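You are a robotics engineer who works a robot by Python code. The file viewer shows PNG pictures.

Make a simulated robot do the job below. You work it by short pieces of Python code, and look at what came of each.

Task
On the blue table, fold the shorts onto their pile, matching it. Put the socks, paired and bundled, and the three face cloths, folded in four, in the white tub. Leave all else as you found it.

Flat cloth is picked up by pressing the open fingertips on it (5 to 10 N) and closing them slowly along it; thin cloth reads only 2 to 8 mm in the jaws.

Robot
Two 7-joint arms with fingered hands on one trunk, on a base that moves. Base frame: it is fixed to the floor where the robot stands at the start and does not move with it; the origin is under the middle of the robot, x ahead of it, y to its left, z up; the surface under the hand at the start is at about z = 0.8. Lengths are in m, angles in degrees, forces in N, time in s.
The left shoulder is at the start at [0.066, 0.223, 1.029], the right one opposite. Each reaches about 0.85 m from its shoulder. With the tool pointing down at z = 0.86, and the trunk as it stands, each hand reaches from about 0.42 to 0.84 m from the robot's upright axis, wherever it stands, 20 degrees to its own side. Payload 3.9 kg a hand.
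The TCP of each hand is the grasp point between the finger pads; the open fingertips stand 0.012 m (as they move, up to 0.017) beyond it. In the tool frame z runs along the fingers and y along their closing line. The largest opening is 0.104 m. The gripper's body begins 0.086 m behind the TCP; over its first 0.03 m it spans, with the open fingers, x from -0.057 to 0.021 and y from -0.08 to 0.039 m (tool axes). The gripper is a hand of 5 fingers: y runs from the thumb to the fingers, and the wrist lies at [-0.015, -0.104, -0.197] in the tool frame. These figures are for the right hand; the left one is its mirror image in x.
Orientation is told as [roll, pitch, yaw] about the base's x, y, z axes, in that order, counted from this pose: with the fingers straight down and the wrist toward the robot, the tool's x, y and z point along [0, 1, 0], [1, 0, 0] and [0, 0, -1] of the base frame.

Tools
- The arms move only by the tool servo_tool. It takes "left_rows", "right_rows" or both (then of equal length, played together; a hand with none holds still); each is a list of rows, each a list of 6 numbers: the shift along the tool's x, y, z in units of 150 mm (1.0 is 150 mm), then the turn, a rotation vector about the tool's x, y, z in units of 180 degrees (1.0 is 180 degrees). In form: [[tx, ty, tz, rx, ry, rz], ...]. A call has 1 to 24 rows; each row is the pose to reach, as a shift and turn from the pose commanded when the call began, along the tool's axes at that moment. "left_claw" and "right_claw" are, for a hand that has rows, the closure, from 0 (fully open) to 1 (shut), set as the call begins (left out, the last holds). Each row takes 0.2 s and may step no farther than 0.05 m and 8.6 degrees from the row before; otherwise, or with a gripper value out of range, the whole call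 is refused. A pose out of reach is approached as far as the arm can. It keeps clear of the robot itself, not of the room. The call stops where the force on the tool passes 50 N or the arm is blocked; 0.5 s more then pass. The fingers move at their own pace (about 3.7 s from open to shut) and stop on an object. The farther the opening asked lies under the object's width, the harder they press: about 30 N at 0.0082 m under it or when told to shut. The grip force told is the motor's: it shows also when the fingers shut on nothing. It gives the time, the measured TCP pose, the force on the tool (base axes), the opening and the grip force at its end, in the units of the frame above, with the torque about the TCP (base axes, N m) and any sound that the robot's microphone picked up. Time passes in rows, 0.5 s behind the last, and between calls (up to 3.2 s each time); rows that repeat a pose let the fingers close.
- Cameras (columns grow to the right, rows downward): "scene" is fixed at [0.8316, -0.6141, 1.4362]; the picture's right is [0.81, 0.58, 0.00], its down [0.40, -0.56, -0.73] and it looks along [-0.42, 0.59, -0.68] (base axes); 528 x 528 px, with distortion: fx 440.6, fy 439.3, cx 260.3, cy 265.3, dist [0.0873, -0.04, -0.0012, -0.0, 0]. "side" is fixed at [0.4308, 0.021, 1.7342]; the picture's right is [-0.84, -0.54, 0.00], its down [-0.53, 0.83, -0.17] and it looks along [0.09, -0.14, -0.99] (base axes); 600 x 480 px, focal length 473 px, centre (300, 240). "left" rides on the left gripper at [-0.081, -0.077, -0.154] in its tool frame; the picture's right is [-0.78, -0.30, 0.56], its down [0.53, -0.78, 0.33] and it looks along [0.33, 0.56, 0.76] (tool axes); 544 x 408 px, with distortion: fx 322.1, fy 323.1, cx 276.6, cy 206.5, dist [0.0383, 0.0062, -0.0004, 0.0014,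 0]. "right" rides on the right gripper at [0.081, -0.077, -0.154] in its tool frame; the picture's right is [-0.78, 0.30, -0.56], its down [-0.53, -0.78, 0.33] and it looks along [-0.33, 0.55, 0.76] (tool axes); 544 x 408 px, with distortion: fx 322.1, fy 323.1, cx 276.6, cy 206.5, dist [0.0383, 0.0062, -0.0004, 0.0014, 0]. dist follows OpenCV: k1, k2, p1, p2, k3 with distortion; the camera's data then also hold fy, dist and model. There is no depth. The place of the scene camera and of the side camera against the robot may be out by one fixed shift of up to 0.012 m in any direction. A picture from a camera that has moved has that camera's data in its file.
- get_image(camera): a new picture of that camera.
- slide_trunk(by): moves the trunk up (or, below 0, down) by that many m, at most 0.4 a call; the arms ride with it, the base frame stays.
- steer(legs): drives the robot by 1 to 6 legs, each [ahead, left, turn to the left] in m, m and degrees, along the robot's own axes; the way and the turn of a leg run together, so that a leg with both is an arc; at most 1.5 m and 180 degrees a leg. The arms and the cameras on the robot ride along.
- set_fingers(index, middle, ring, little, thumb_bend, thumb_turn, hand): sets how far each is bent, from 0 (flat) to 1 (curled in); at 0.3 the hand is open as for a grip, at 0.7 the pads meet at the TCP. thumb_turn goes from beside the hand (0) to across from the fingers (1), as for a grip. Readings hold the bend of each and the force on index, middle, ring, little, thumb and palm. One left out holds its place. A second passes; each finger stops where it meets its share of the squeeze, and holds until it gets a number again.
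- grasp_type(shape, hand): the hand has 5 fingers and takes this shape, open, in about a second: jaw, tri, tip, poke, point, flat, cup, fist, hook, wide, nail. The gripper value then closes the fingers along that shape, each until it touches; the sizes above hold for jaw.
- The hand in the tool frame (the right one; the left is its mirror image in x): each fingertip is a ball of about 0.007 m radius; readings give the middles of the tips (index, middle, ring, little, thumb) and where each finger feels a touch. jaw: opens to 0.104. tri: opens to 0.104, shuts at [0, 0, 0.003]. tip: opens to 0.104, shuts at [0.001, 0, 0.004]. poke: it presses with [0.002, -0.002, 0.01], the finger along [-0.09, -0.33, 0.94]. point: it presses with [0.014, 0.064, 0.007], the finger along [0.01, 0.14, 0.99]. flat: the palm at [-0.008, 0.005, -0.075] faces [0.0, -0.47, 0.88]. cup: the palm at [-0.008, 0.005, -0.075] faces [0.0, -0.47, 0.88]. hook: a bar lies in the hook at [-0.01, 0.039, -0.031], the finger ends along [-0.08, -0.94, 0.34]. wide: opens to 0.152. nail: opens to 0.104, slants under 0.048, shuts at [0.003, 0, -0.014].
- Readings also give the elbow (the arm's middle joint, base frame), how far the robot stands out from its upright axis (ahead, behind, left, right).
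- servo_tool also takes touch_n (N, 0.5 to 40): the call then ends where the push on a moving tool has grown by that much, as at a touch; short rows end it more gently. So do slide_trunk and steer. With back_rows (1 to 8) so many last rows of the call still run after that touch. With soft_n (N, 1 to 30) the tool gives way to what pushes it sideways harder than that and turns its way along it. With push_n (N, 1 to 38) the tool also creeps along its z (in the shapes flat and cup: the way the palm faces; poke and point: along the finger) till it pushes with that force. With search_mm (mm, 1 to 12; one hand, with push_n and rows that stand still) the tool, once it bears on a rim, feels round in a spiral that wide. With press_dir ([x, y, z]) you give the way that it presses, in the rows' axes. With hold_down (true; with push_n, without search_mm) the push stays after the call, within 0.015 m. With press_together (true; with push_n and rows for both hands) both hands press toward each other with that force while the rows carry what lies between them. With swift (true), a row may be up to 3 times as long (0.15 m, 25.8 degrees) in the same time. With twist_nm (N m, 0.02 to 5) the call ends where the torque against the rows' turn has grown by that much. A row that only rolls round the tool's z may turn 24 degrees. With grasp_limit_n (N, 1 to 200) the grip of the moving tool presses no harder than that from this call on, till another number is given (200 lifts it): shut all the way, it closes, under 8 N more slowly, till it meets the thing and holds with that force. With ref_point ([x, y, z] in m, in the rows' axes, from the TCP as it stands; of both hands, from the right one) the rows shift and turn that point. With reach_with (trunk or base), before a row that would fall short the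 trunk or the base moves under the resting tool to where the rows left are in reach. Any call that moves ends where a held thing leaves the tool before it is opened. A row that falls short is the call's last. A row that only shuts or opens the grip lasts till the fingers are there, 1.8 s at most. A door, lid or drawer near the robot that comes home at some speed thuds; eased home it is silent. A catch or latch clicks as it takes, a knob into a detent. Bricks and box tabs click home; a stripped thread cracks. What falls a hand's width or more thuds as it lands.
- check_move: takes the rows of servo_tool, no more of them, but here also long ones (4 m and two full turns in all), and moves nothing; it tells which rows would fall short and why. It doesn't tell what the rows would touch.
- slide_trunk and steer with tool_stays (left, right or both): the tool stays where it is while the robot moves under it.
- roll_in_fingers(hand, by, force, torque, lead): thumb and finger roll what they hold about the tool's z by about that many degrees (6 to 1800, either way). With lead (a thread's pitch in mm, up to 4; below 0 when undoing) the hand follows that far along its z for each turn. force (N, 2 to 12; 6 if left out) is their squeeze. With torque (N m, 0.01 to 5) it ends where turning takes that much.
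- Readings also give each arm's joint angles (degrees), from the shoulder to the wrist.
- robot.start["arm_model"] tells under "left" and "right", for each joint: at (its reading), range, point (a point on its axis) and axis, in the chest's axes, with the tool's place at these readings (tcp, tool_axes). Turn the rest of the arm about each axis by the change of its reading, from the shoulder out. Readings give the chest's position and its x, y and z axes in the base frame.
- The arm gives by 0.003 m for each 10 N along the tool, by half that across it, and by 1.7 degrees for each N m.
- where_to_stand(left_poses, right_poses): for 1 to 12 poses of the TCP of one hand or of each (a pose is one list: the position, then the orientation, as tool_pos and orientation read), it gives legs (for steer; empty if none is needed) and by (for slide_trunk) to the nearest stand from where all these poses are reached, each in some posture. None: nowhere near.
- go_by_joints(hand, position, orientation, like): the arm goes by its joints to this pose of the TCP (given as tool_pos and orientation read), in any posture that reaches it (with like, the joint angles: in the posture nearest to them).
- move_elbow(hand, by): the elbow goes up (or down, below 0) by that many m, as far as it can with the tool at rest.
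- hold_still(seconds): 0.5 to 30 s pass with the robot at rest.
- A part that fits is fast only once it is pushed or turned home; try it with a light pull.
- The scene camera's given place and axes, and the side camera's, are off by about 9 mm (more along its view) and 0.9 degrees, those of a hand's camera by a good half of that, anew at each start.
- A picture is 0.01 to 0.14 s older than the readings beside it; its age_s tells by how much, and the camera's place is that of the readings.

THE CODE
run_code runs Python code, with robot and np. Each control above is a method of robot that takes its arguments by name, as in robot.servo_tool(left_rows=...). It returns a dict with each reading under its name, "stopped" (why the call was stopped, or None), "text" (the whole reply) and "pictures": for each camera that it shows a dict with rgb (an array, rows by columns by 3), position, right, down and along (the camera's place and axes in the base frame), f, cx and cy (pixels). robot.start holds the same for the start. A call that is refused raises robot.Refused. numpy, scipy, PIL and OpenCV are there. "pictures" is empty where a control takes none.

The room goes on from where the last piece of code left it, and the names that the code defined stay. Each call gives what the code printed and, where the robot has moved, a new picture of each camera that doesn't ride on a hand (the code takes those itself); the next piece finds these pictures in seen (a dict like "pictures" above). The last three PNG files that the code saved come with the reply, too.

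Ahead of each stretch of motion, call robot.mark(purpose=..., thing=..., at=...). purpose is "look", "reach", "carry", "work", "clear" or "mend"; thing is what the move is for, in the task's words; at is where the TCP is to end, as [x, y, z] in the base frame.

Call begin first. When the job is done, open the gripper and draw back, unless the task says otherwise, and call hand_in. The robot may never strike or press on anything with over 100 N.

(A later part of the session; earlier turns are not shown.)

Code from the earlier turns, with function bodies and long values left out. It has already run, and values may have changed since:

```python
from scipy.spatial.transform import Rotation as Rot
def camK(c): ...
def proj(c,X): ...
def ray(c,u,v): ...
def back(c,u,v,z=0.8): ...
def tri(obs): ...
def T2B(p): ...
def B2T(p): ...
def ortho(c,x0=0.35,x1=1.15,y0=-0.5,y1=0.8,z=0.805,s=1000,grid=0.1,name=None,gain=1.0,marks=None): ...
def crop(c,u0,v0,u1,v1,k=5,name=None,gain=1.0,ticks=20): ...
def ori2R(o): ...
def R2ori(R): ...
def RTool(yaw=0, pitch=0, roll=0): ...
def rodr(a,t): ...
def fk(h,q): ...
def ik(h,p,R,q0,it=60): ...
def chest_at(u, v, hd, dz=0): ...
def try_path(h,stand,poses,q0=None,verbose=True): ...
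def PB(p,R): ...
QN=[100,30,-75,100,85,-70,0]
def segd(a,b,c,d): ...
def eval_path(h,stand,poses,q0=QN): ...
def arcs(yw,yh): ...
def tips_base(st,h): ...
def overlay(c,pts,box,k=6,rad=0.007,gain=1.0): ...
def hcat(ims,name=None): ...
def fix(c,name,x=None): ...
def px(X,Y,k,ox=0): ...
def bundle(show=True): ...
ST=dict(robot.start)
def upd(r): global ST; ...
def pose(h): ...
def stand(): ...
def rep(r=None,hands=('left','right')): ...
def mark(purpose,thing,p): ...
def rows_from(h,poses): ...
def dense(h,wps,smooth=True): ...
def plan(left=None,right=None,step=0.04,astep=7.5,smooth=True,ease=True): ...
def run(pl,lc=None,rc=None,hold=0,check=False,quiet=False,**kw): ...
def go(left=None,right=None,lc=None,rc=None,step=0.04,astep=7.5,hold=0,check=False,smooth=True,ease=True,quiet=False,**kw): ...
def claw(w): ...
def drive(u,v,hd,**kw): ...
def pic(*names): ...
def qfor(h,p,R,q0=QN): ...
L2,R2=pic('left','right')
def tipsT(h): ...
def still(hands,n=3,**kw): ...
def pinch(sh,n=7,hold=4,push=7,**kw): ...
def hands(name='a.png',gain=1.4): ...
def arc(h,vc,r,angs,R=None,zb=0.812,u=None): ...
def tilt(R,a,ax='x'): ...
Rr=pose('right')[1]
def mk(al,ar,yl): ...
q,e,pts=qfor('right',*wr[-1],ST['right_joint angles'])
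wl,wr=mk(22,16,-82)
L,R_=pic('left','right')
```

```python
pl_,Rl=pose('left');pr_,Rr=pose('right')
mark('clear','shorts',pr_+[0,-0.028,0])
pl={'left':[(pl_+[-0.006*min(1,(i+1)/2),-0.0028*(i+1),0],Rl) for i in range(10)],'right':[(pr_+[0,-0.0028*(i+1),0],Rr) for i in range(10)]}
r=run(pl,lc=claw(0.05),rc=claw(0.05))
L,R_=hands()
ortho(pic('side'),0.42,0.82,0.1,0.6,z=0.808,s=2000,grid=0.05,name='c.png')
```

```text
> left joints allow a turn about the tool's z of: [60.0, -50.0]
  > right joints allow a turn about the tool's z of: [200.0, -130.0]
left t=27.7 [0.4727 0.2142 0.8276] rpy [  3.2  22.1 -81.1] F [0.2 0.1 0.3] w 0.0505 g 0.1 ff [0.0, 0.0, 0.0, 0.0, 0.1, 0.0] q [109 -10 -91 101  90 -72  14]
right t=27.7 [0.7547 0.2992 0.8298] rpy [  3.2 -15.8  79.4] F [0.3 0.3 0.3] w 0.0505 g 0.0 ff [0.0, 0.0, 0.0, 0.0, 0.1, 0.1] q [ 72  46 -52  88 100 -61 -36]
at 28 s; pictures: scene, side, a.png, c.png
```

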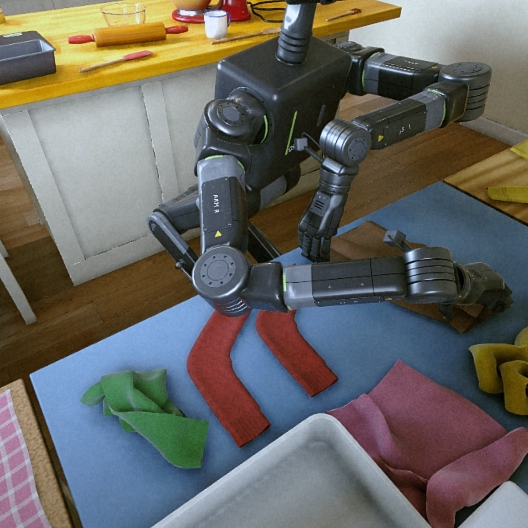

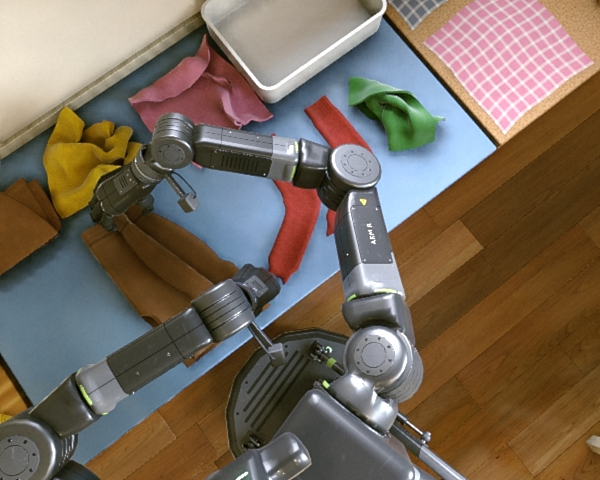

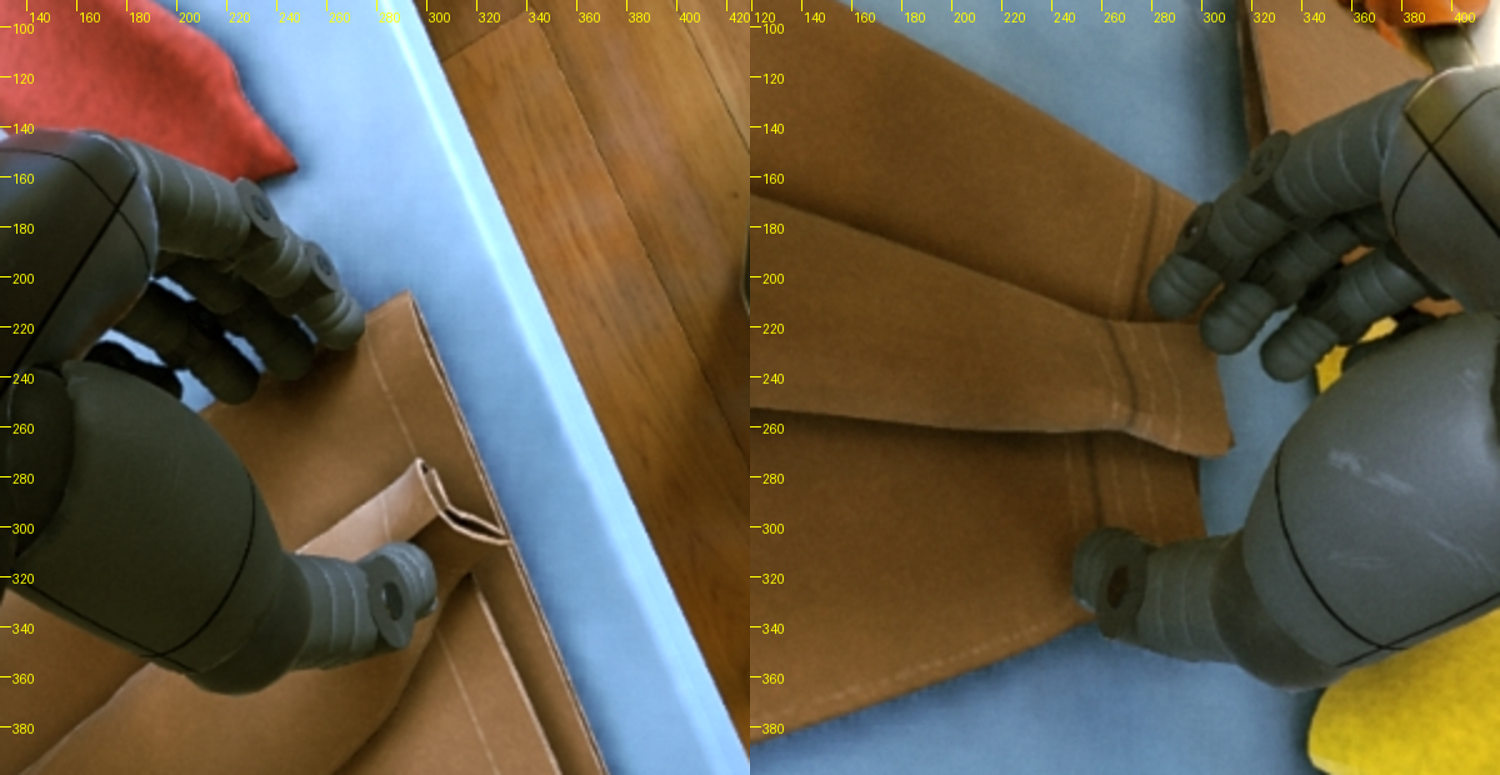

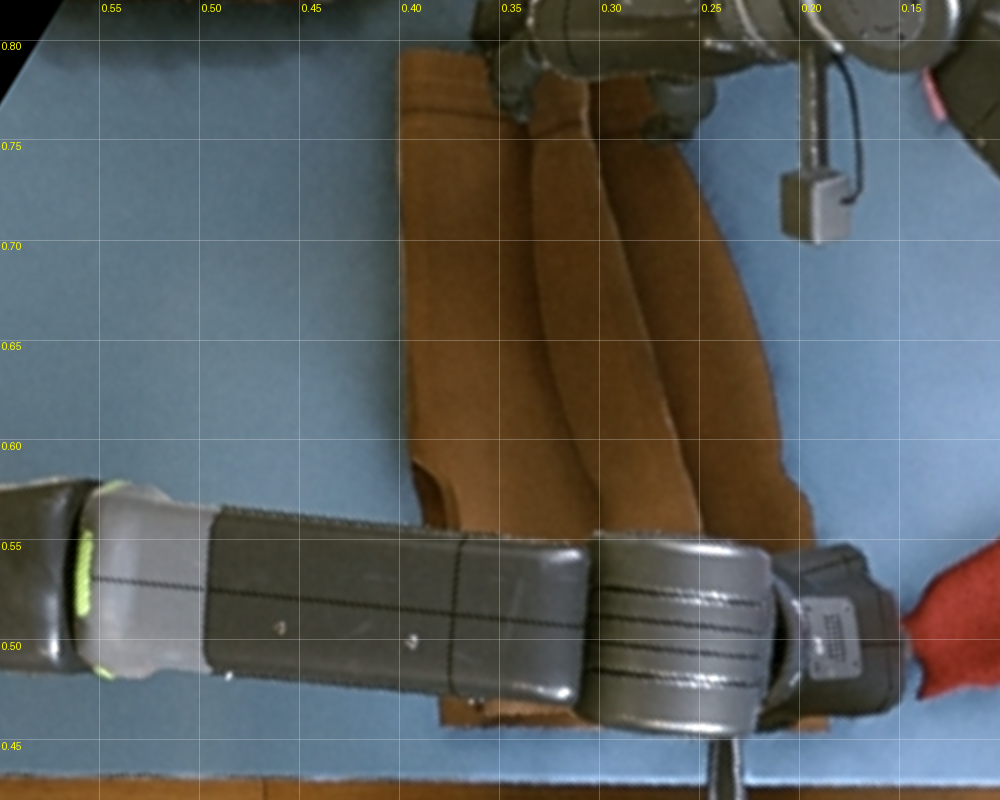

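```python
def tcp_for_tip(h,i,pt,R): return np.array(pt)-R@np.array(ST[h+'_fingertips'][i])
Rl=RTool(-82,-10);Rr=RTool(80,6)
pl1=tcp_for_tip('left',4,(0.525,0.313,0.8165),Rl);pr1=tcp_for_tip('right',0,(0.705,0.352,0.8165),Rr)
print(pl1,pr1)
mark('mend','shorts',pr1)
r=go(left=[(pl1+[-0.025,-0.035,0.032],RTool(-82,5)),(pl1+[0,0,0.02],Rl),(pl1,Rl)],right=[(pr1+[0.025,-0.005,0.028],RTool(80,-5)),(pr1+[0,0,0.02],Rr),(pr1,Rr)],step=0.02)
print(np.round(tipsT('left'),3),np.round(tipsT('right'),3))
L,R_=hands()
```

```text
[0.52940556 0.28021572 0.82527735] [0.70543819 0.31935659 0.82419452]
  > left joints allow a turn about the tool's z of: [170.0, -160.0]
  > right joints allow a turn about the tool's z of: [190.0, -140.0]
left t=29.7 [0.5289 0.2799 0.8253] rpy [ -0.1 -10.3 -82. ] F [0.  0.2 0.8] w 0.0505 g 0.0 ff [0.0, 0.0, 0.1, 0.0, 0.0, 0.0] q [ 90  20 -84 112  88 -49  -8]
right t=29.7 [0.705  0.3199 0.8245] rpy [-0.1  6.1 80. ] F [ 0.2  0.3 -0.3] w 0.0505 g 0.0 ff [0.1, 0.1, 0.1, 0.1, 0.1, 0.1] q [ 84  41 -64  96  85 -75 -14]
[[0.528 0.247 0.827]
 [0.545 0.25  0.827]
 [0.561 0.251 0.831]
 [0.576 0.255 0.843]
 [0.525 0.313 0.816]] [[0.705 0.353 0.817]
 [0.722 0.351 0.818]
 [0.739 0.347 0.821]
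 [0.752 0.347 0.833]
 [0.699 0.288 0.825]]
at 30 s; pictures: scene, side, a.png
```

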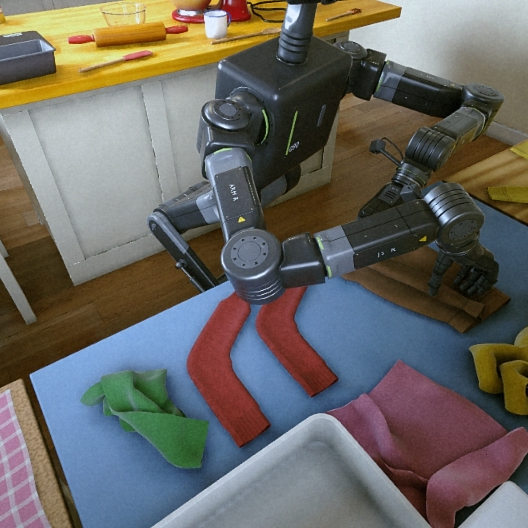

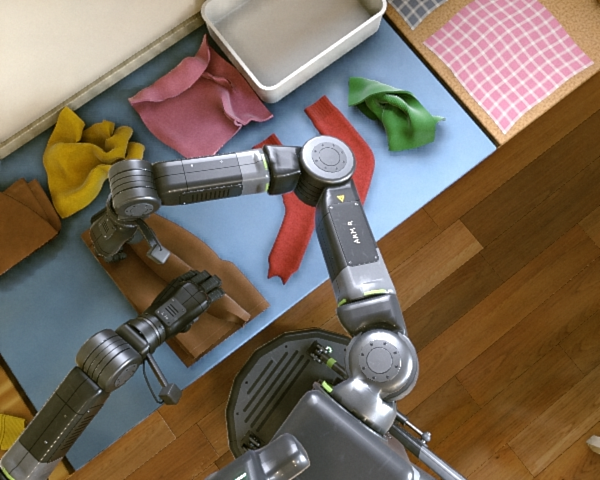

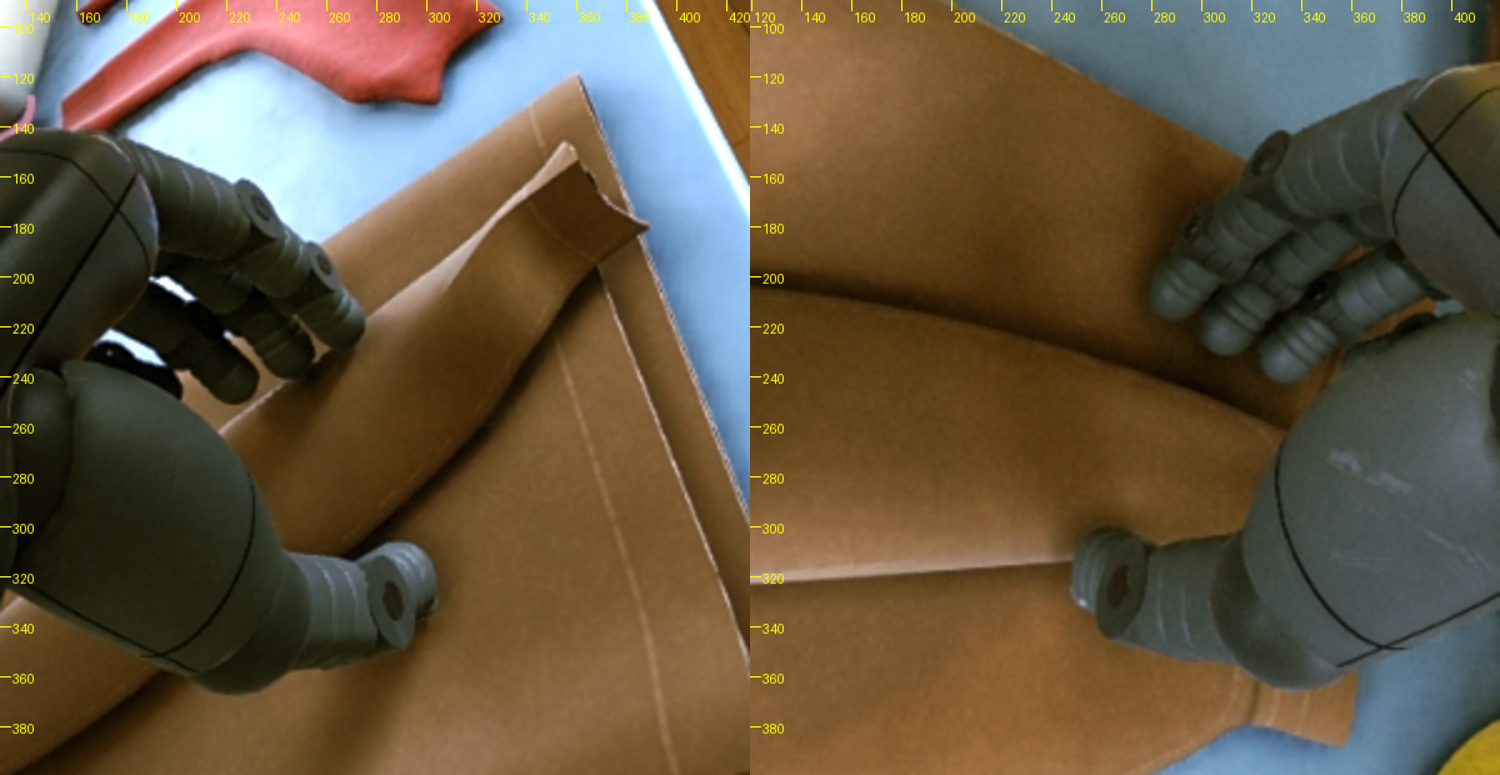

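```python
pl_,Rl=pose('left');pr_,Rr=pose('right')
mark('mend','shorts',pr_+[0,-0.11,0])
r=go(left=[(pl_+[0,-0.02,-0.001],Rl),(pl_+[0,-0.115,-0.001],Rl)],right=[(pr_+[0,-0.02,-0.001],Rr),(pr_+[0,-0.105,-0.001],Rr)],step=0.012)
L,R_=hands()
ortho(pic('side'),0.42,0.82,0.1,0.6,z=0.808,s=2000,grid=0.05,name='c.png')
```

```text
> left joints allow a turn about the tool's z of: [80.0, -100.0]
  > right joints allow a turn about the tool's z of: [200.0, -150.0]
left t=32.6 [0.5293 0.1652 0.8241] rpy [ -0.1 -10.3 -82. ] F [-0.1  0.3  0.4] w 0.0502 g 0.0 ff [0.0, 0.1, 0.1, 0.1, 0.0, 0.0] q [ 91   1 -86 100  79 -48   2]
right t=32.6 [0.7052 0.2146 0.8235] rpy [-0.1  6.1 80.1] F [ 0.2  0.4 -0.1] w 0.0505 g 0.0 ff [0.1, 0.0, 0.1, 0.0, 0.0, 0.0] q [ 79  56 -59 101  92 -76 -25]
at 33 s; pictures: scene, side, a.png, c.png
```

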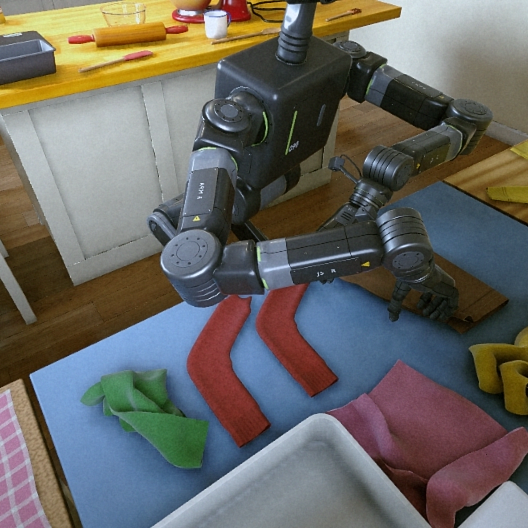

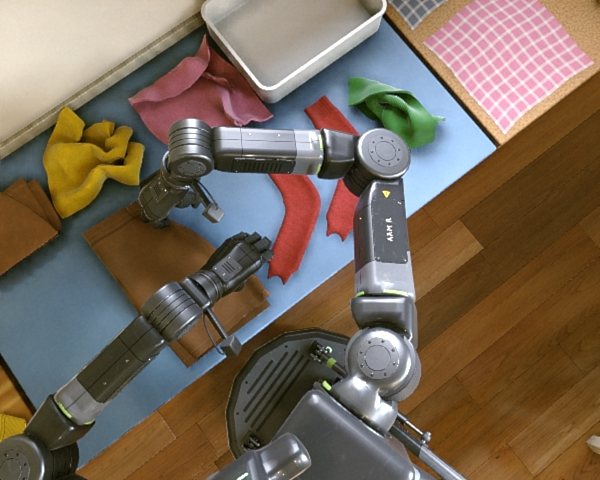

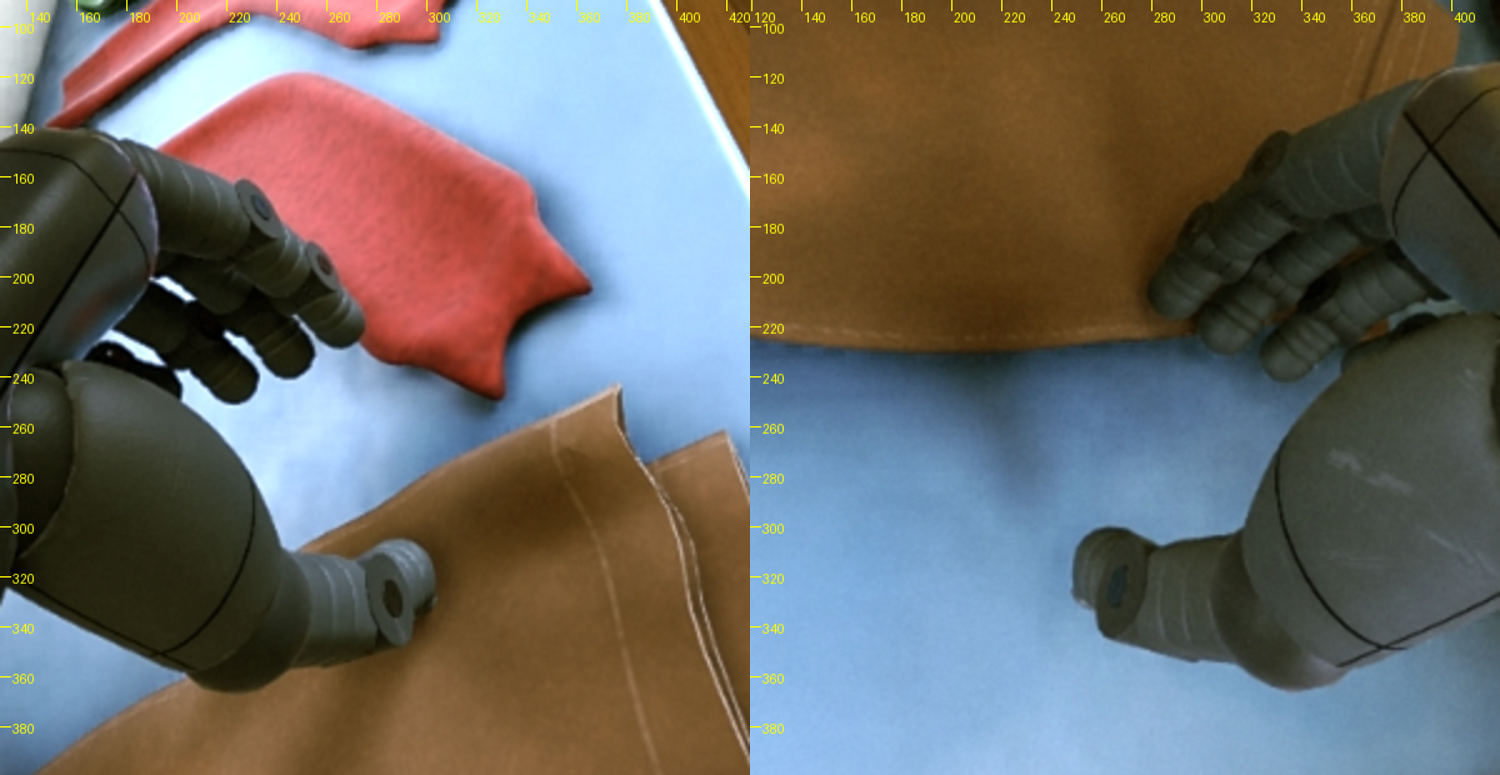

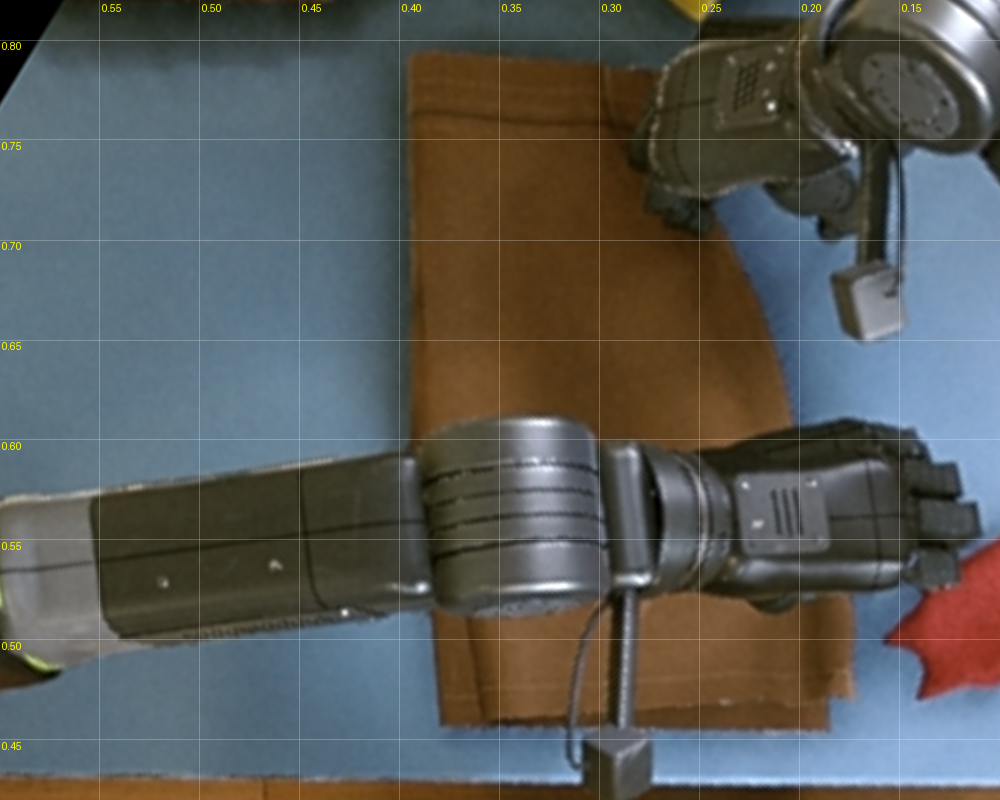

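```python
print('legs',B2T(back(fix(L2,'left'),462,332,0)),B2T(back(fix(L2,'left'),483,385,0)))
def RH(h,yaw=12,roll=8,pitch=0,yaw0=0):
    s=-1 if h=='left' else 1
    return Rot.from_euler('z',yaw0,degrees=True).as_matrix()@Rot.from_euler('y',pitch,degrees=True).as_matrix()@RTool(s*yaw,0,s*roll)
def campos(h,p,R): return np.array(p)+R@np.array([-0.081 if h=='left' else 0.081,-0.077,-0.154])
print(campos('left',(0.61,0.365,0.82),RH('left')),campos('right',(0.61,0.232,0.82),RH('right')))
for st in [(0.146,0.303,15,0),(0.2,0.36,10,0),(0.2,0.36,10,0.1),(0.23,0.36,12,0.06)]:
    print(st)
    for h,v in(('left',0.365),('right',0.232)):
        try_path(h,st,[((0.61,v,0.82),RH(h)),((0.63,v,1.0),RH(h)),((0.99,v+0.225,1.02),RH(h,pitch=-25)),((0.83,v+0.225,0.845),RH(h,pitch=-30))],QN)
```

```text
legs [0.47008118 0.60620321 0.        ] [0.47365784 0.72090664 0.        ]
[0.52246178 0.32351461 0.9837743 ] [0.52246178 0.27348539 0.9837743 ]
(0.146, 0.303, 15, 0)
left [0.61  0.365 0.82 ] err 0.000 [ 93.  22. -84. 113.  53. -73.  70.] elbow [0.42 0.72 0.99]
left [0.63  0.365 1.   ] err 0.000 [117.  19. -78. 101.  80. -78.  61.] elbow [0.42 0.7  1.12]
left [0.99 0.59 1.02] err 0.080 [108.  -5. -65.   4.  96. -44. -31.] elbow [0.48 0.58 1.07]
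left [0.83  0.59  0.845] err 0.000 [ 70.  26. -46.  77.  49. -42.   7.] elbow [0.37 0.73 0.88]
right [0.61  0.232 0.82 ] err 0.000 [ 87.  65. -78. 139.  50. -79.  82.] elbow [ 0.49 -0.13  0.99]
right [0.63  0.232 1.   ] err 0.000 [120.  60. -76. 126.  83. -90.  72.] elbow [ 0.5  -0.11  1.09]
right [0.99  0.457 1.02 ] err 0.050 [113. -13. -79.   4.  66. -41.  20.] elbow [0.54 0.27 1.09]
right [0.83  0.457 0.845] err 0.856 [ 120.  -14.  -64.   21.   81. -113. -170.] elbow [0.53 0.27 1.14]
(0.2, 0.36, 10, 0)
left [0.61  0.365 0.82 ] err 0.000 [ 97.  18. -89. 124.  50. -81.  88.] elbow [0.52 0.73 1.  ]
left [0.63  0.365 1.   ] err 0.000 [122.  18. -80. 112.  81. -81.  78.] elbow [0.5  0.73 1.15]
left [0.99 0.59 1.02] err 0.000 [107.  12. -69.  35.  79. -46.  -2.] elbow [0.54 0.7  1.07]
left [0.83  0.59  0.845] err 0.000 [ 80.  44. -72. 100.  33. -40.  48.] elbow [0.42 0.84 0.94]
right [0.61  0.232 0.82 ] err 0.053 [ 83.  73. -75. 142.  51. -76.  78.] elbow [ 0.47 -0.13  1.  ]
right [0.63  0.232 1.   ] err 0.000 [119.  66. -70. 134.  89. -90.  70.] elbow [ 0.49 -0.11  1.08]
right [0.99  0.457 1.02 ] err 0.000 [108.   9. -76.  51.  47. -57.  46.] elbow [0.63 0.18 1.07]
right [0.83  0.457 0.845] err 0.000 [ 85.  23. -81. 102.  12. -76.  79.] elbow [0.62 0.09 0.94]
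(0.2, 0.36, 10, 0.1)
left [0.61  0.365 0.82 ] err 0.000 [ 76.  19. -89. 120.  31. -80.  81.] elbow [0.49 0.73 0.99]
left [0.63  0.365 1.   ] err 0.000 [107.  18. -83. 119.  64. -81.  83.] elbow [0.52 0.73 1.17]
left [0.99 0.59 1.02] err 0.000 [ 98.  16. -73.  43.  75. -37.   4.] elbow [0.53 0.72 1.12]
left [0.83  0.59  0.845] err 0.000 [ 66.  41. -69.  94.  19. -32.  51.] elbow [0.41 0.83 0.99]
right [0.61  0.232 0.82 ] err 0.004 [ 62.  70. -78. 142.  27. -68.  81.] elbow [ 0.46 -0.13  1.05]
right [0.63  0.232 1.   ] err 0.004 [ 96.  70. -67. 142.  71. -83.  73.] elbow [ 0.48 -0.12  1.12]
right [0.99  0.457 1.02 ] err 0.000 [ 96.  11. -73.  57.  35. -54.  52.] elbow [0.63 0.16 1.11]
right [0.83  0.457 0.845] err 0.000 [ 68.  21. -76.  96.  -4. -68.  77.] elbow [0.58 0.1  0.96]
(0.23, 0.36, 12, 0.06)
left [0.61  0.365 0.82 ] err 0.000 [ 84.  17. -91. 126.  37. -84.  88.] elbow [0.53 0.73 1.  ]
left [0.63  0.365 1.   ] err 0.000 [116.  17. -83. 121.  72. -80.  86.] elbow [0.53 0.73 1.17]
left [0.99 0.59 1.02] err 0.000 [101.  19. -74.  53.  72. -41.  11.] elbow [0.54 0.74 1.09]
left [0.83  0.59  0.845] err 0.000 [ 71.  44. -72. 102.  22. -37.  53.] elbow [0.42 0.85 0.97]
right [0.61  0.232 0.82 ] err 0.102 [ 66.  78. -78. 142.  31. -72.  85.] elbow [ 0.48 -0.14  1.04]
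right [0.63  0.232 1.   ] err 0.034 [106.  73. -64. 142.  82. -88.  76.] elbow [ 0.51 -0.12  1.11]
right [0.99  0.457 1.02 ] err 0.000 [100.  18. -75.  69.  37. -62.  56.] elbow [0.67 0.14 1.09]
right [0.83  0.457 0.845] err 0.000 [ 73.  25. -79. 106.   0. -78.  80.] elbow [0.63 0.09 0.95]
at 33 s; pictures: none, as the robot has not moved
```

```python
wl=[((0.53,0.24,0.865),RTool(-72)),((0.575,0.38,0.88),RH('left',38,4)),((0.612,0.364,0.85),RH('left'))]
wr=[((0.715,0.2,0.865),RTool(72)),((0.67,0.19,0.88),RH('right',40,4)),((0.612,0.23,0.85),RH('right'))]
go(left=wl,right=wr,check=True)
mark('reach','shorts',wr[-1][0])
r=go(left=wl,right=wr,lc=claw(0.045),rc=claw(0.045))
L,R_=pic('left','right')
hcat([ortho(L,0.42,0.82,0.15,0.45,z=0.808,s=1600,grid=0.05,gain=1.3,marks=list(tipsT('left'))),ortho(R_,0.42,0.82,0.15,0.45,z=0.808,s=1600,grid=0.05,gain=1.3,marks=list(tipsT('right'))),ortho(pic('side'),0.42,0.82,0.15,0.45,z=0.808,s=1600,grid=0.05,gain=1.3)],'c.png')
```

```text
every row is in reach
left fingertips at the last pose, as now bent (base frame): [[0.722, 0.114, 0.847], [0.731, 0.128, 0.845], [0.741, 0.143, 0.847], [0.751, 0.156, 0.857], [0.67, 0.153, 0.848]]
right fingertips at the last pose, as now bent (base frame): [[0.687, 0.012, 0.847], [0.685, -0.005, 0.845], [0.683, -0.022, 0.846], [0.682, -0.038, 0.856], [0.621, 0.015, 0.847]]
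  > left joints allow a turn about the tool's z of: [210.0, -140.0]
  > right joints allow a turn about the tool's z of: [90.0, -240.0]
left t=35.4 [0.6118 0.3636 0.8503] rpy [ -8.    0.1 -12.1] F [0.1 0.1 0.3] w 0.0456 g 0.1 ff [0.0, 0.0, 0.1, 0.0, 0.0, 0.0] q [100  22 -85 114  59 -73  71]
right t=35.4 [0.6118 0.2294 0.8507] rpy [ 8.1 -0.3 12. ] F [0.1 0.3 0. ] w 0.0448 g 0.0 ff [0.0, 0.1, 0.1, 0.0, 0.0, 0.0] q [ 80  63 -62 140  56 -87  78]
at 35 s; pictures: scene, side, c.png
```

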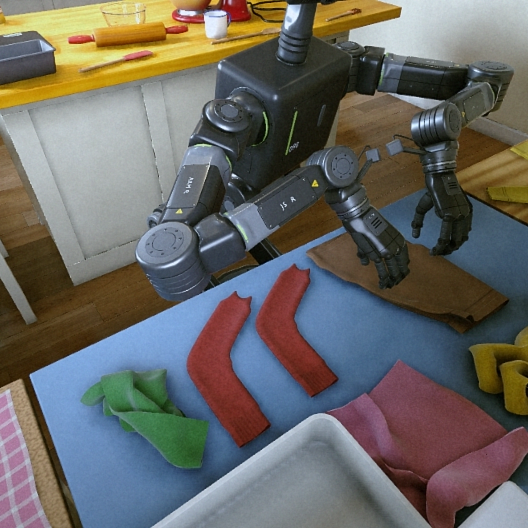

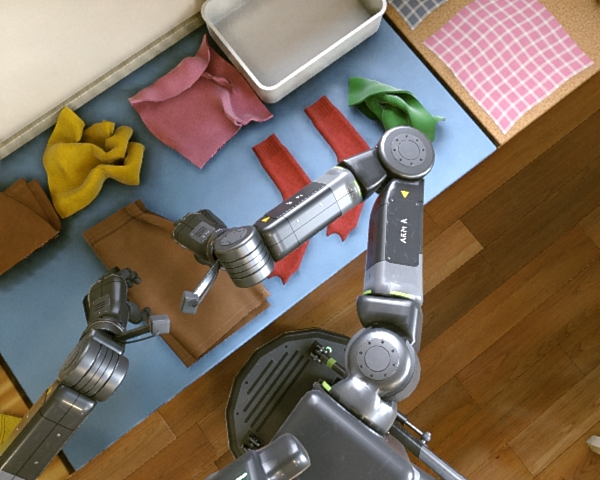

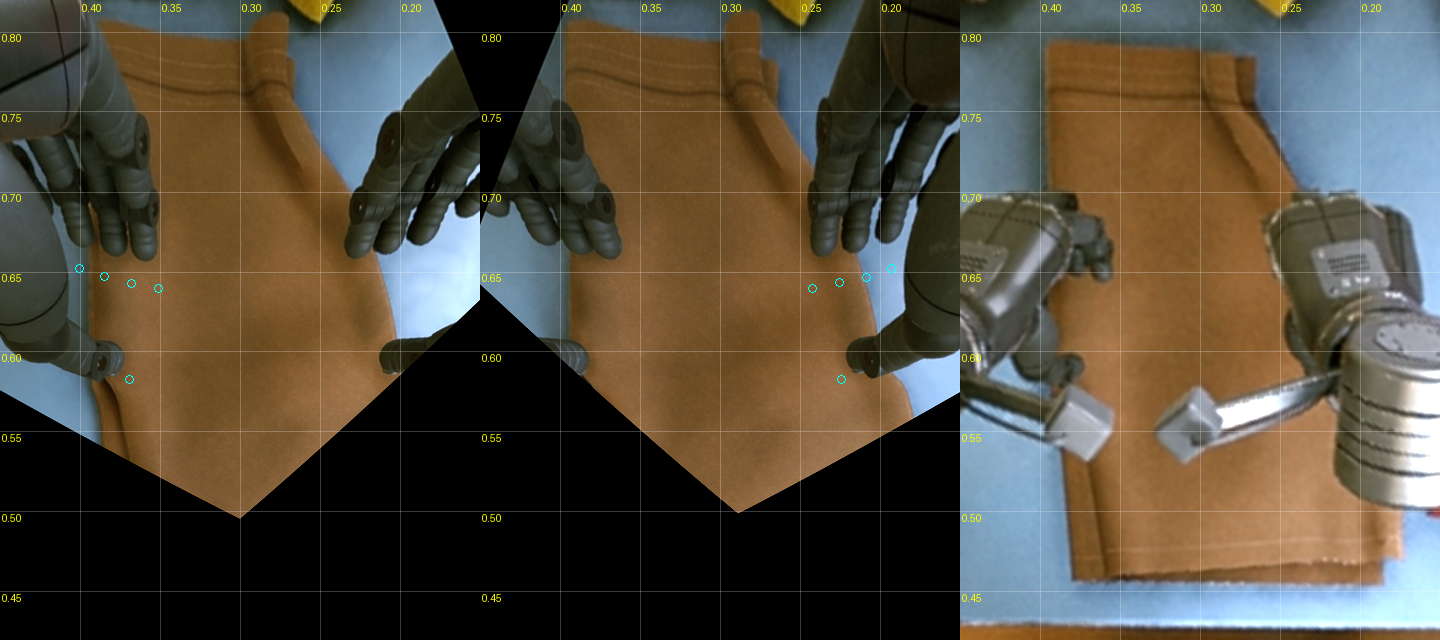

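```python
for c in (L,R_): print(proj(c,T2B([0.77,0.285,0.815])))
Sc=pic('scene')
def around(c,p,r=50,k=5,gain=1.4):
    u,v=proj(c,T2B(p))[0];H,W=c['rgb'].shape[:2]
    u0=int(np.clip(u-r,0,W-2*r));v0=int(np.clip(v-r,0,H-2*r))
    return crop(c,u0,v0,u0+2*r,v0+2*r,k,gain=gain)
hcat([around(c,[0.76,0.285,0.815]) for c in (L,R_,Sc)],'a.png')
```

```text
[[274.45090394  91.05718291]]
[[299.83691168  96.50702101]]
at 35 s; pictures: a.png
```

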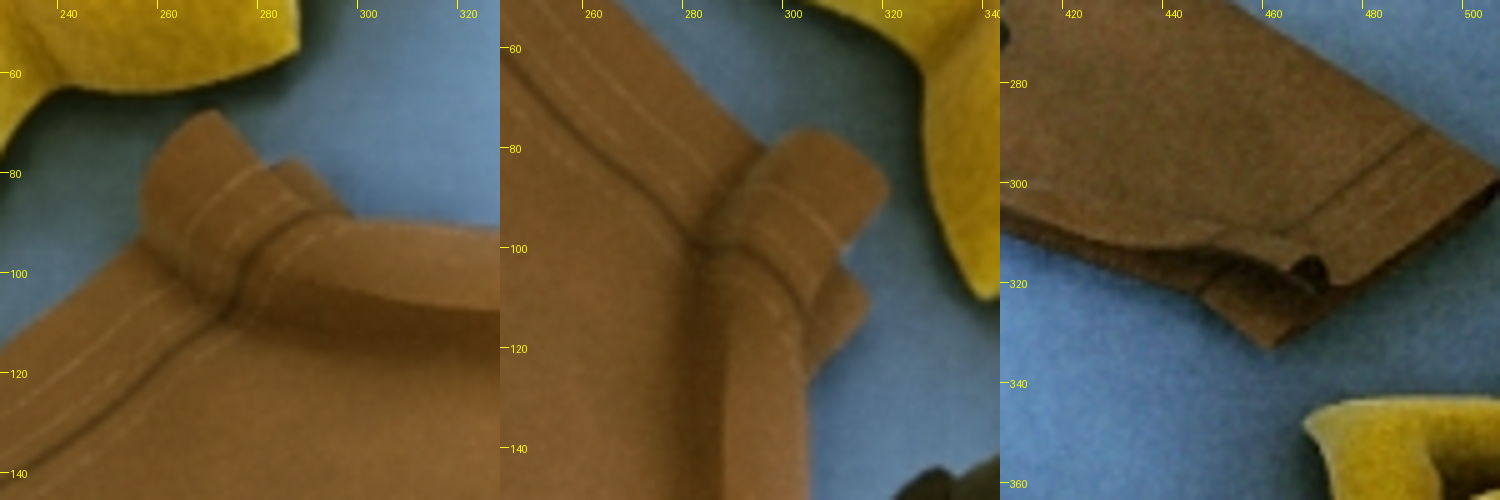

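```python
mark('reach','shorts',(0.612,0.233,0.818))
r=go(left=[((0.612,0.363,0.823),RH('left'))],right=[((0.612,0.233,0.823),RH('right'))],step=0.012)
r=still(('left','right'),6,push_n=8)
r=pinch({'left':(0,0,0),'right':(0,0,0)},n=8,hold=4,push=8)
L,R_=hands()
```

```text
> left joints allow a turn about the tool's z of: [210.0, -120.0]
  > right joints allow a turn about the tool's z of: [90.0, -240.0]
left t=36.6 [0.6122 0.3628 0.8232] rpy [ -7.9   0.1 -12.2] F [ 0.2 -0.   1. ] w 0.0456 g 0.0 ff [0.1, 0.0, 0.1, 0.1, 0.0, 0.0] q [ 98  22 -88 114  55 -70  72]
right t=36.6 [0.6127 0.2334 0.8226] rpy [ 7.8  0.4 12.2] F [0.2 0.5 0.1] w 0.0448 g 0.1 ff [0.0, 0.0, 0.0, 0.0, 0.0, 0.0] q [ 76  62 -64 140  50 -85  78]
  > left joints allow a turn about the tool's z of: [210.0, -120.0]
  > right joints allow a turn about the tool's z of: [90.0, -240.0]
left t=38.3 [0.6118 0.3613 0.8169] rpy [ -7.7  -0.4 -12.2] F [ 0.  -0.1  7.3] w 0.0452 g 0.0 ff [0.1, 0.0, 0.0, 0.1, 0.1, 0.0] q [ 97  22 -89 114  54 -70  72]
right t=38.3 [0.6129 0.2343 0.8156] rpy [ 7.7 -0.3 12.1] F [ 0.7 -1.4 10.3] w 0.0437 g 0.1 ff [0.0, 0.0, 0.0, 0.0, 0.0, 0.1] q [ 74  62 -65 139  48 -85  78]
  > left joints allow a turn about the tool's z of: [210.0, -120.0]
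  > right joints allow a turn about the tool's z of: [90.0, -240.0]
left t=43.3 [0.6115 0.3602 0.8169] rpy [ -8.   -0.3 -12.3] F [ 0.5 -2.2  8.4] w 0.0 g 29.8 ff [0.0, 0.0, 0.0, 0.0, 0.0, 0.0] q [ 97  22 -88 114  54 -70  72]
right t=43.3 [0.6124 0.2355 0.8164] rpy [ 8.  -0.  12.3] F [-0.2  1.4  9.5] w 0.0 g 30.3 ff [0.0, 0.0, 0.1, 0.0, 0.0, 0.1] q [ 74  62 -64 139  48 -84  78]
at 44 s; pictures: scene, side, a.png
```

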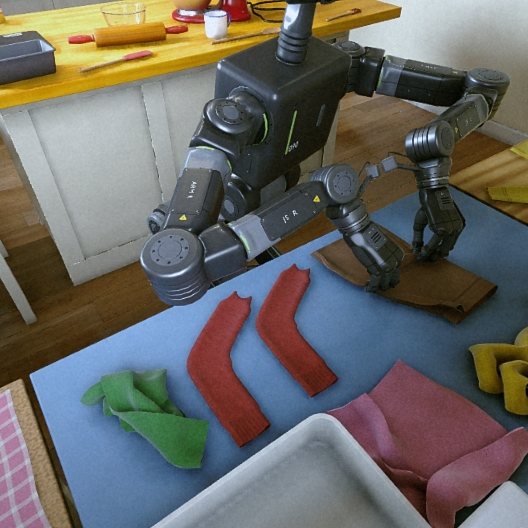

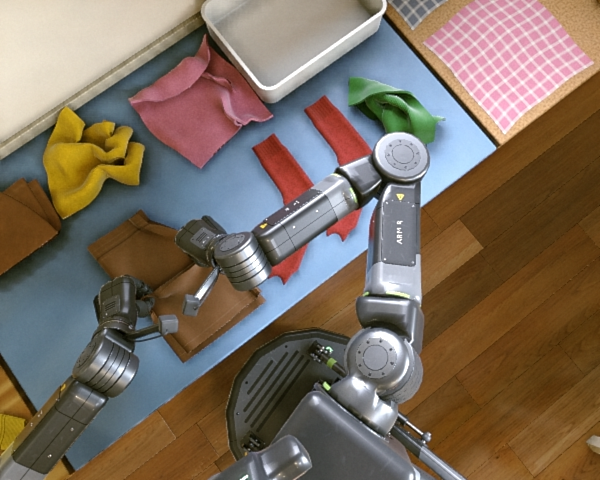

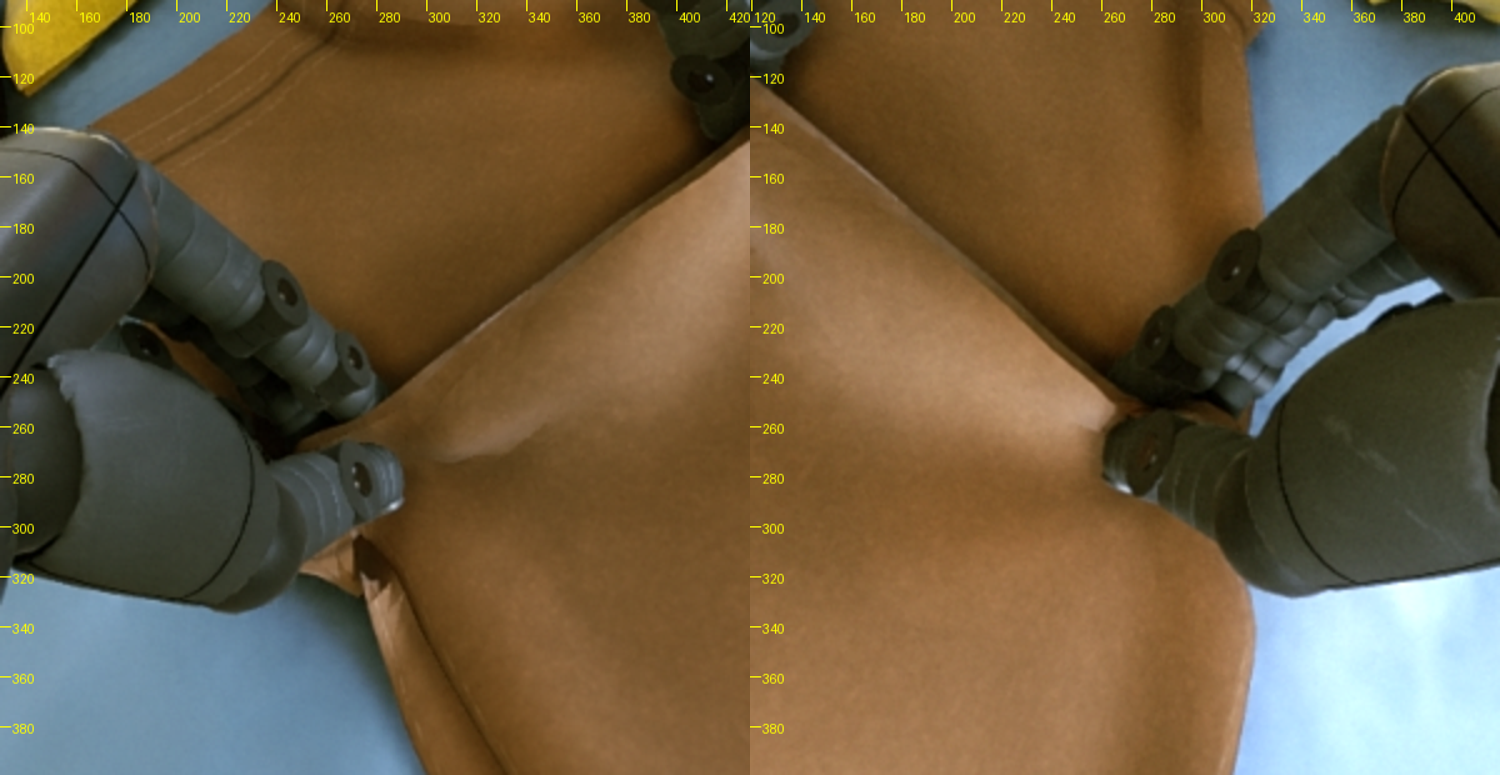

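```python
mark('carry','shorts',(0.612,0.233,0.9))
r=go(left=[((0.612,0.361,0.9),RH('left'))],right=[((0.612,0.234,0.9),RH('right'))],step=0.015)
L,R_,Sc,Sd=pic('left','right','scene','side')
hcat([around(Sc,[0.61,0.3,0.85],100,4),around(Sd,[0.61,0.3,0.83],100,4)],'a.png')
hcat([crop(L,0,0,544,408,1,gain=1.3),crop(R_,0,0,544,408,1,gain=1.3)],'b.png')
```

```text
> left joints allow a turn about the tool's z of: [200.0, -140.0]
  > right joints allow a turn about the tool's z of: [120.0, -240.0]
left t=45.6 [0.6127 0.3614 0.8956] rpy [ -8.    0.1 -11.8] F [ 0.2 -2.8 -0.1] w 0.0 g 29.8 ff [0.0, 0.0, 0.0, 0.0, 0.0, 0.0] q [105  21 -82 112  65 -75  70]
right t=45.6 [0.6115 0.234  0.8967] rpy [ 8.   0.4 11.8] F [-0.2  3.2 -0.5] w 0.0 g 29.5 ff [0.0, 0.0, 0.0, 0.1, 0.1, 0.0] q [ 85  59 -56 138  64 -94  77]
at 46 s; pictures: scene, side, a.png, b.png
```

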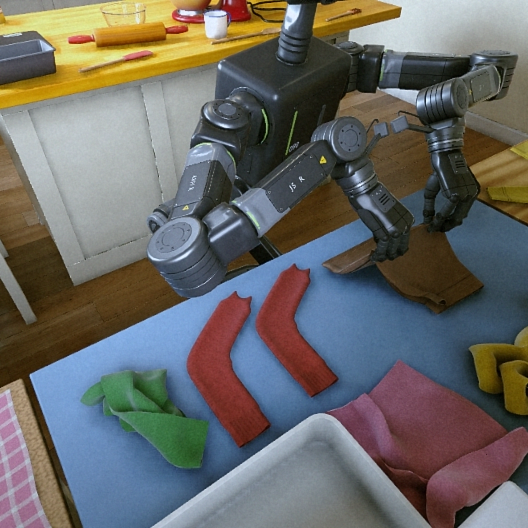

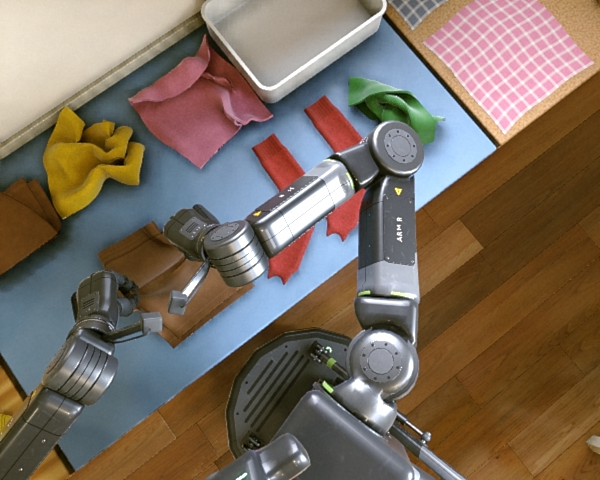

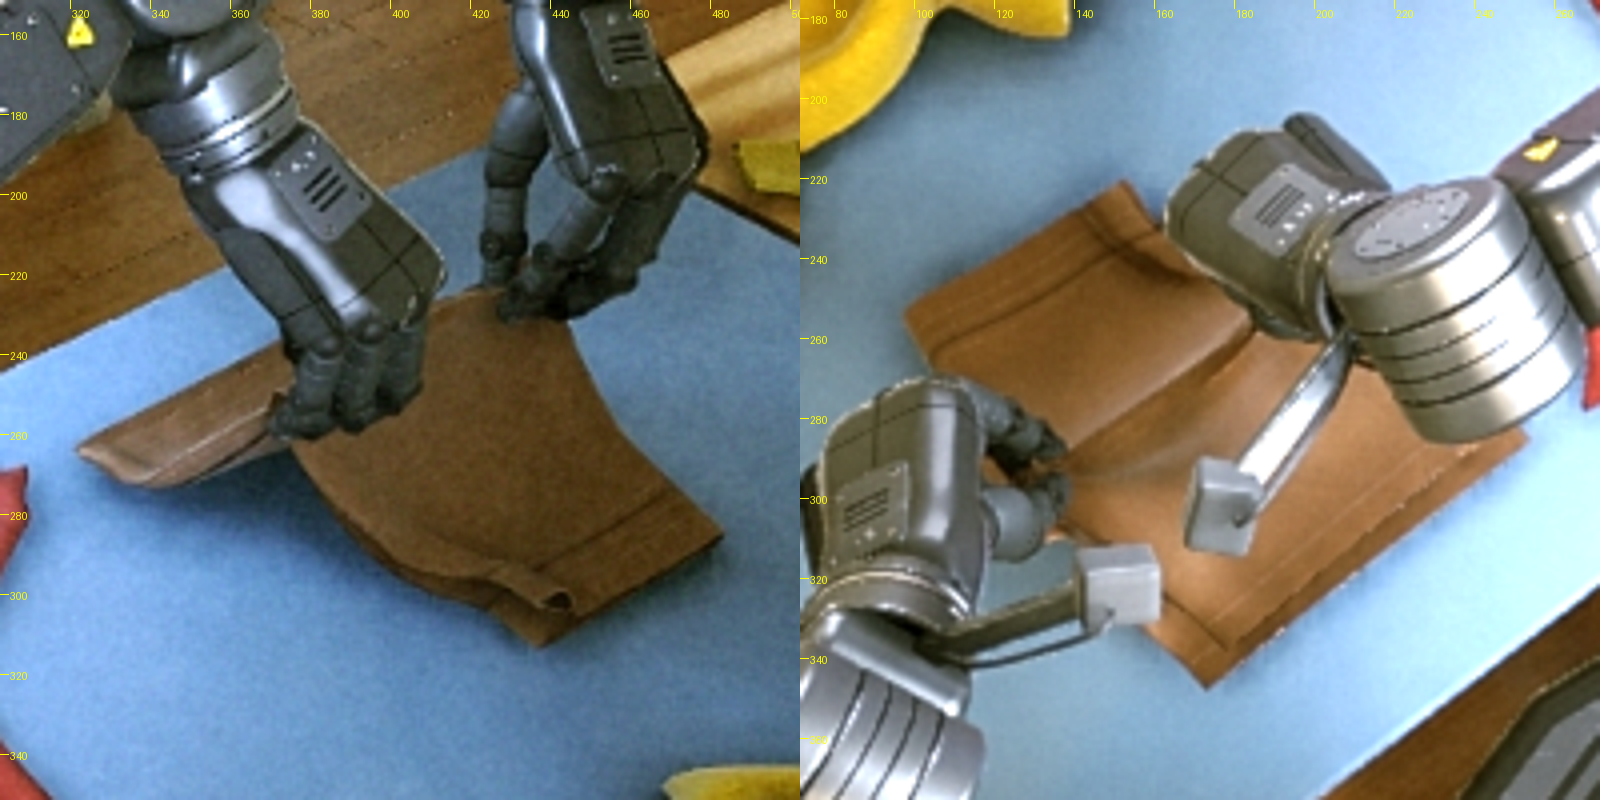

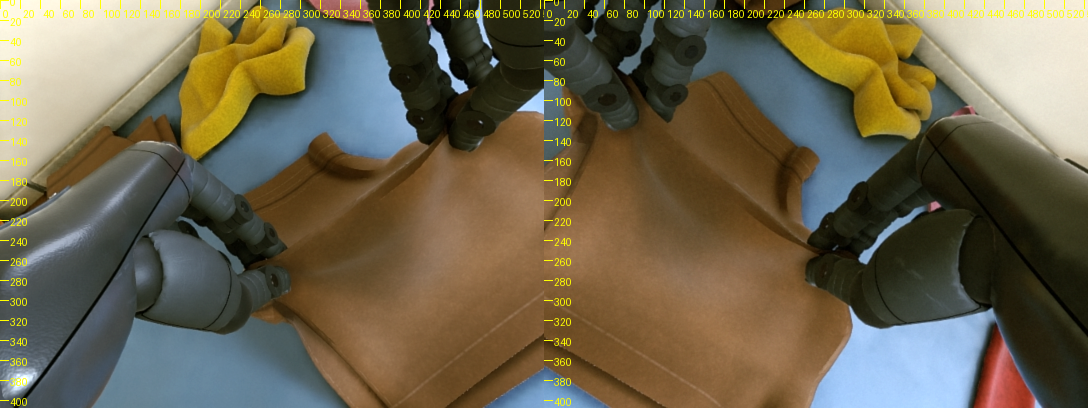

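```python
SEP=0.124
def both(u,vr,z,pitch=0): return ((u,vr+SEP,z),RH('left',pitch=pitch)),((u,vr,z),RH('right',pitch=pitch))
def go2(ws,**kw):
    w=[both(*a) for a in ws];return go(left=[a[0] for a in w],right=[a[1] for a in w],**kw)
ws=[(0.625,0.24,0.98,-10),(0.70,0.30,1.03,-30)]
go2(ws,check=True)
mark('carry','shorts',(0.70,0.30,1.03))
r=go2(ws,step=0.025,astep=5)
L,R_,Sc,Sd=pic('left','right','scene','side')
hcat([around(Sc,[0.7,0.35,0.95],100,4),around(Sd,[0.7,0.35,0.93],100,4)],'a.png')
hcat([crop(L,0,0,544,408,1,gain=1.3),crop(R_,0,0,544,408,1,gain=1.3)],'b.png')
print(B2T(ST['right_elbow']),B2T(ST['left_elbow']))
```

```text
every row is in reach
left fingertips at the last pose, as now bent (base frame): [[0.805, 0.155, 1.029], [0.814, 0.168, 1.03], [0.816, 0.187, 1.03], [0.822, 0.202, 1.041], [0.796, 0.167, 1.023]]
right fingertips at the last pose, as now bent (base frame): [[0.767, 0.052, 1.028], [0.766, 0.034, 1.029], [0.758, 0.017, 1.028], [0.752, 0.004, 1.04], [0.754, 0.048, 1.022]]
  > left joints allow a turn about the tool's z of: [200.0, -130.0]
  > right joints allow a turn about the tool's z of: [90.0, -240.0]
left t=48.3 [0.6997 0.4245 1.0302] rpy [ -1.1 -29.2 -13.7] F [-0.6 -0.3 -0.1] w 0.0 g 30.3 ff [0.0, 0.0, 0.0, 0.0, 0.0, 0.1] q [110  30 -77 111  49 -64  62]
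right t=48.3 [0.6995 0.2995 1.0294] rpy [  1.2 -29.1  13.6] F [ 0.4  0.8 -0.7] w 0.0 g 30.2 ff [0.0, 0.0, 0.0, 0.0, 0.0, 0.0] q [100  44 -61 129  40 -98  71]
[ 0.56702678 -0.03808718  1.034     ] [0.39331075 0.75263448 1.078     ]
at 49 s; pictures: scene, side, a.png, b.png
```

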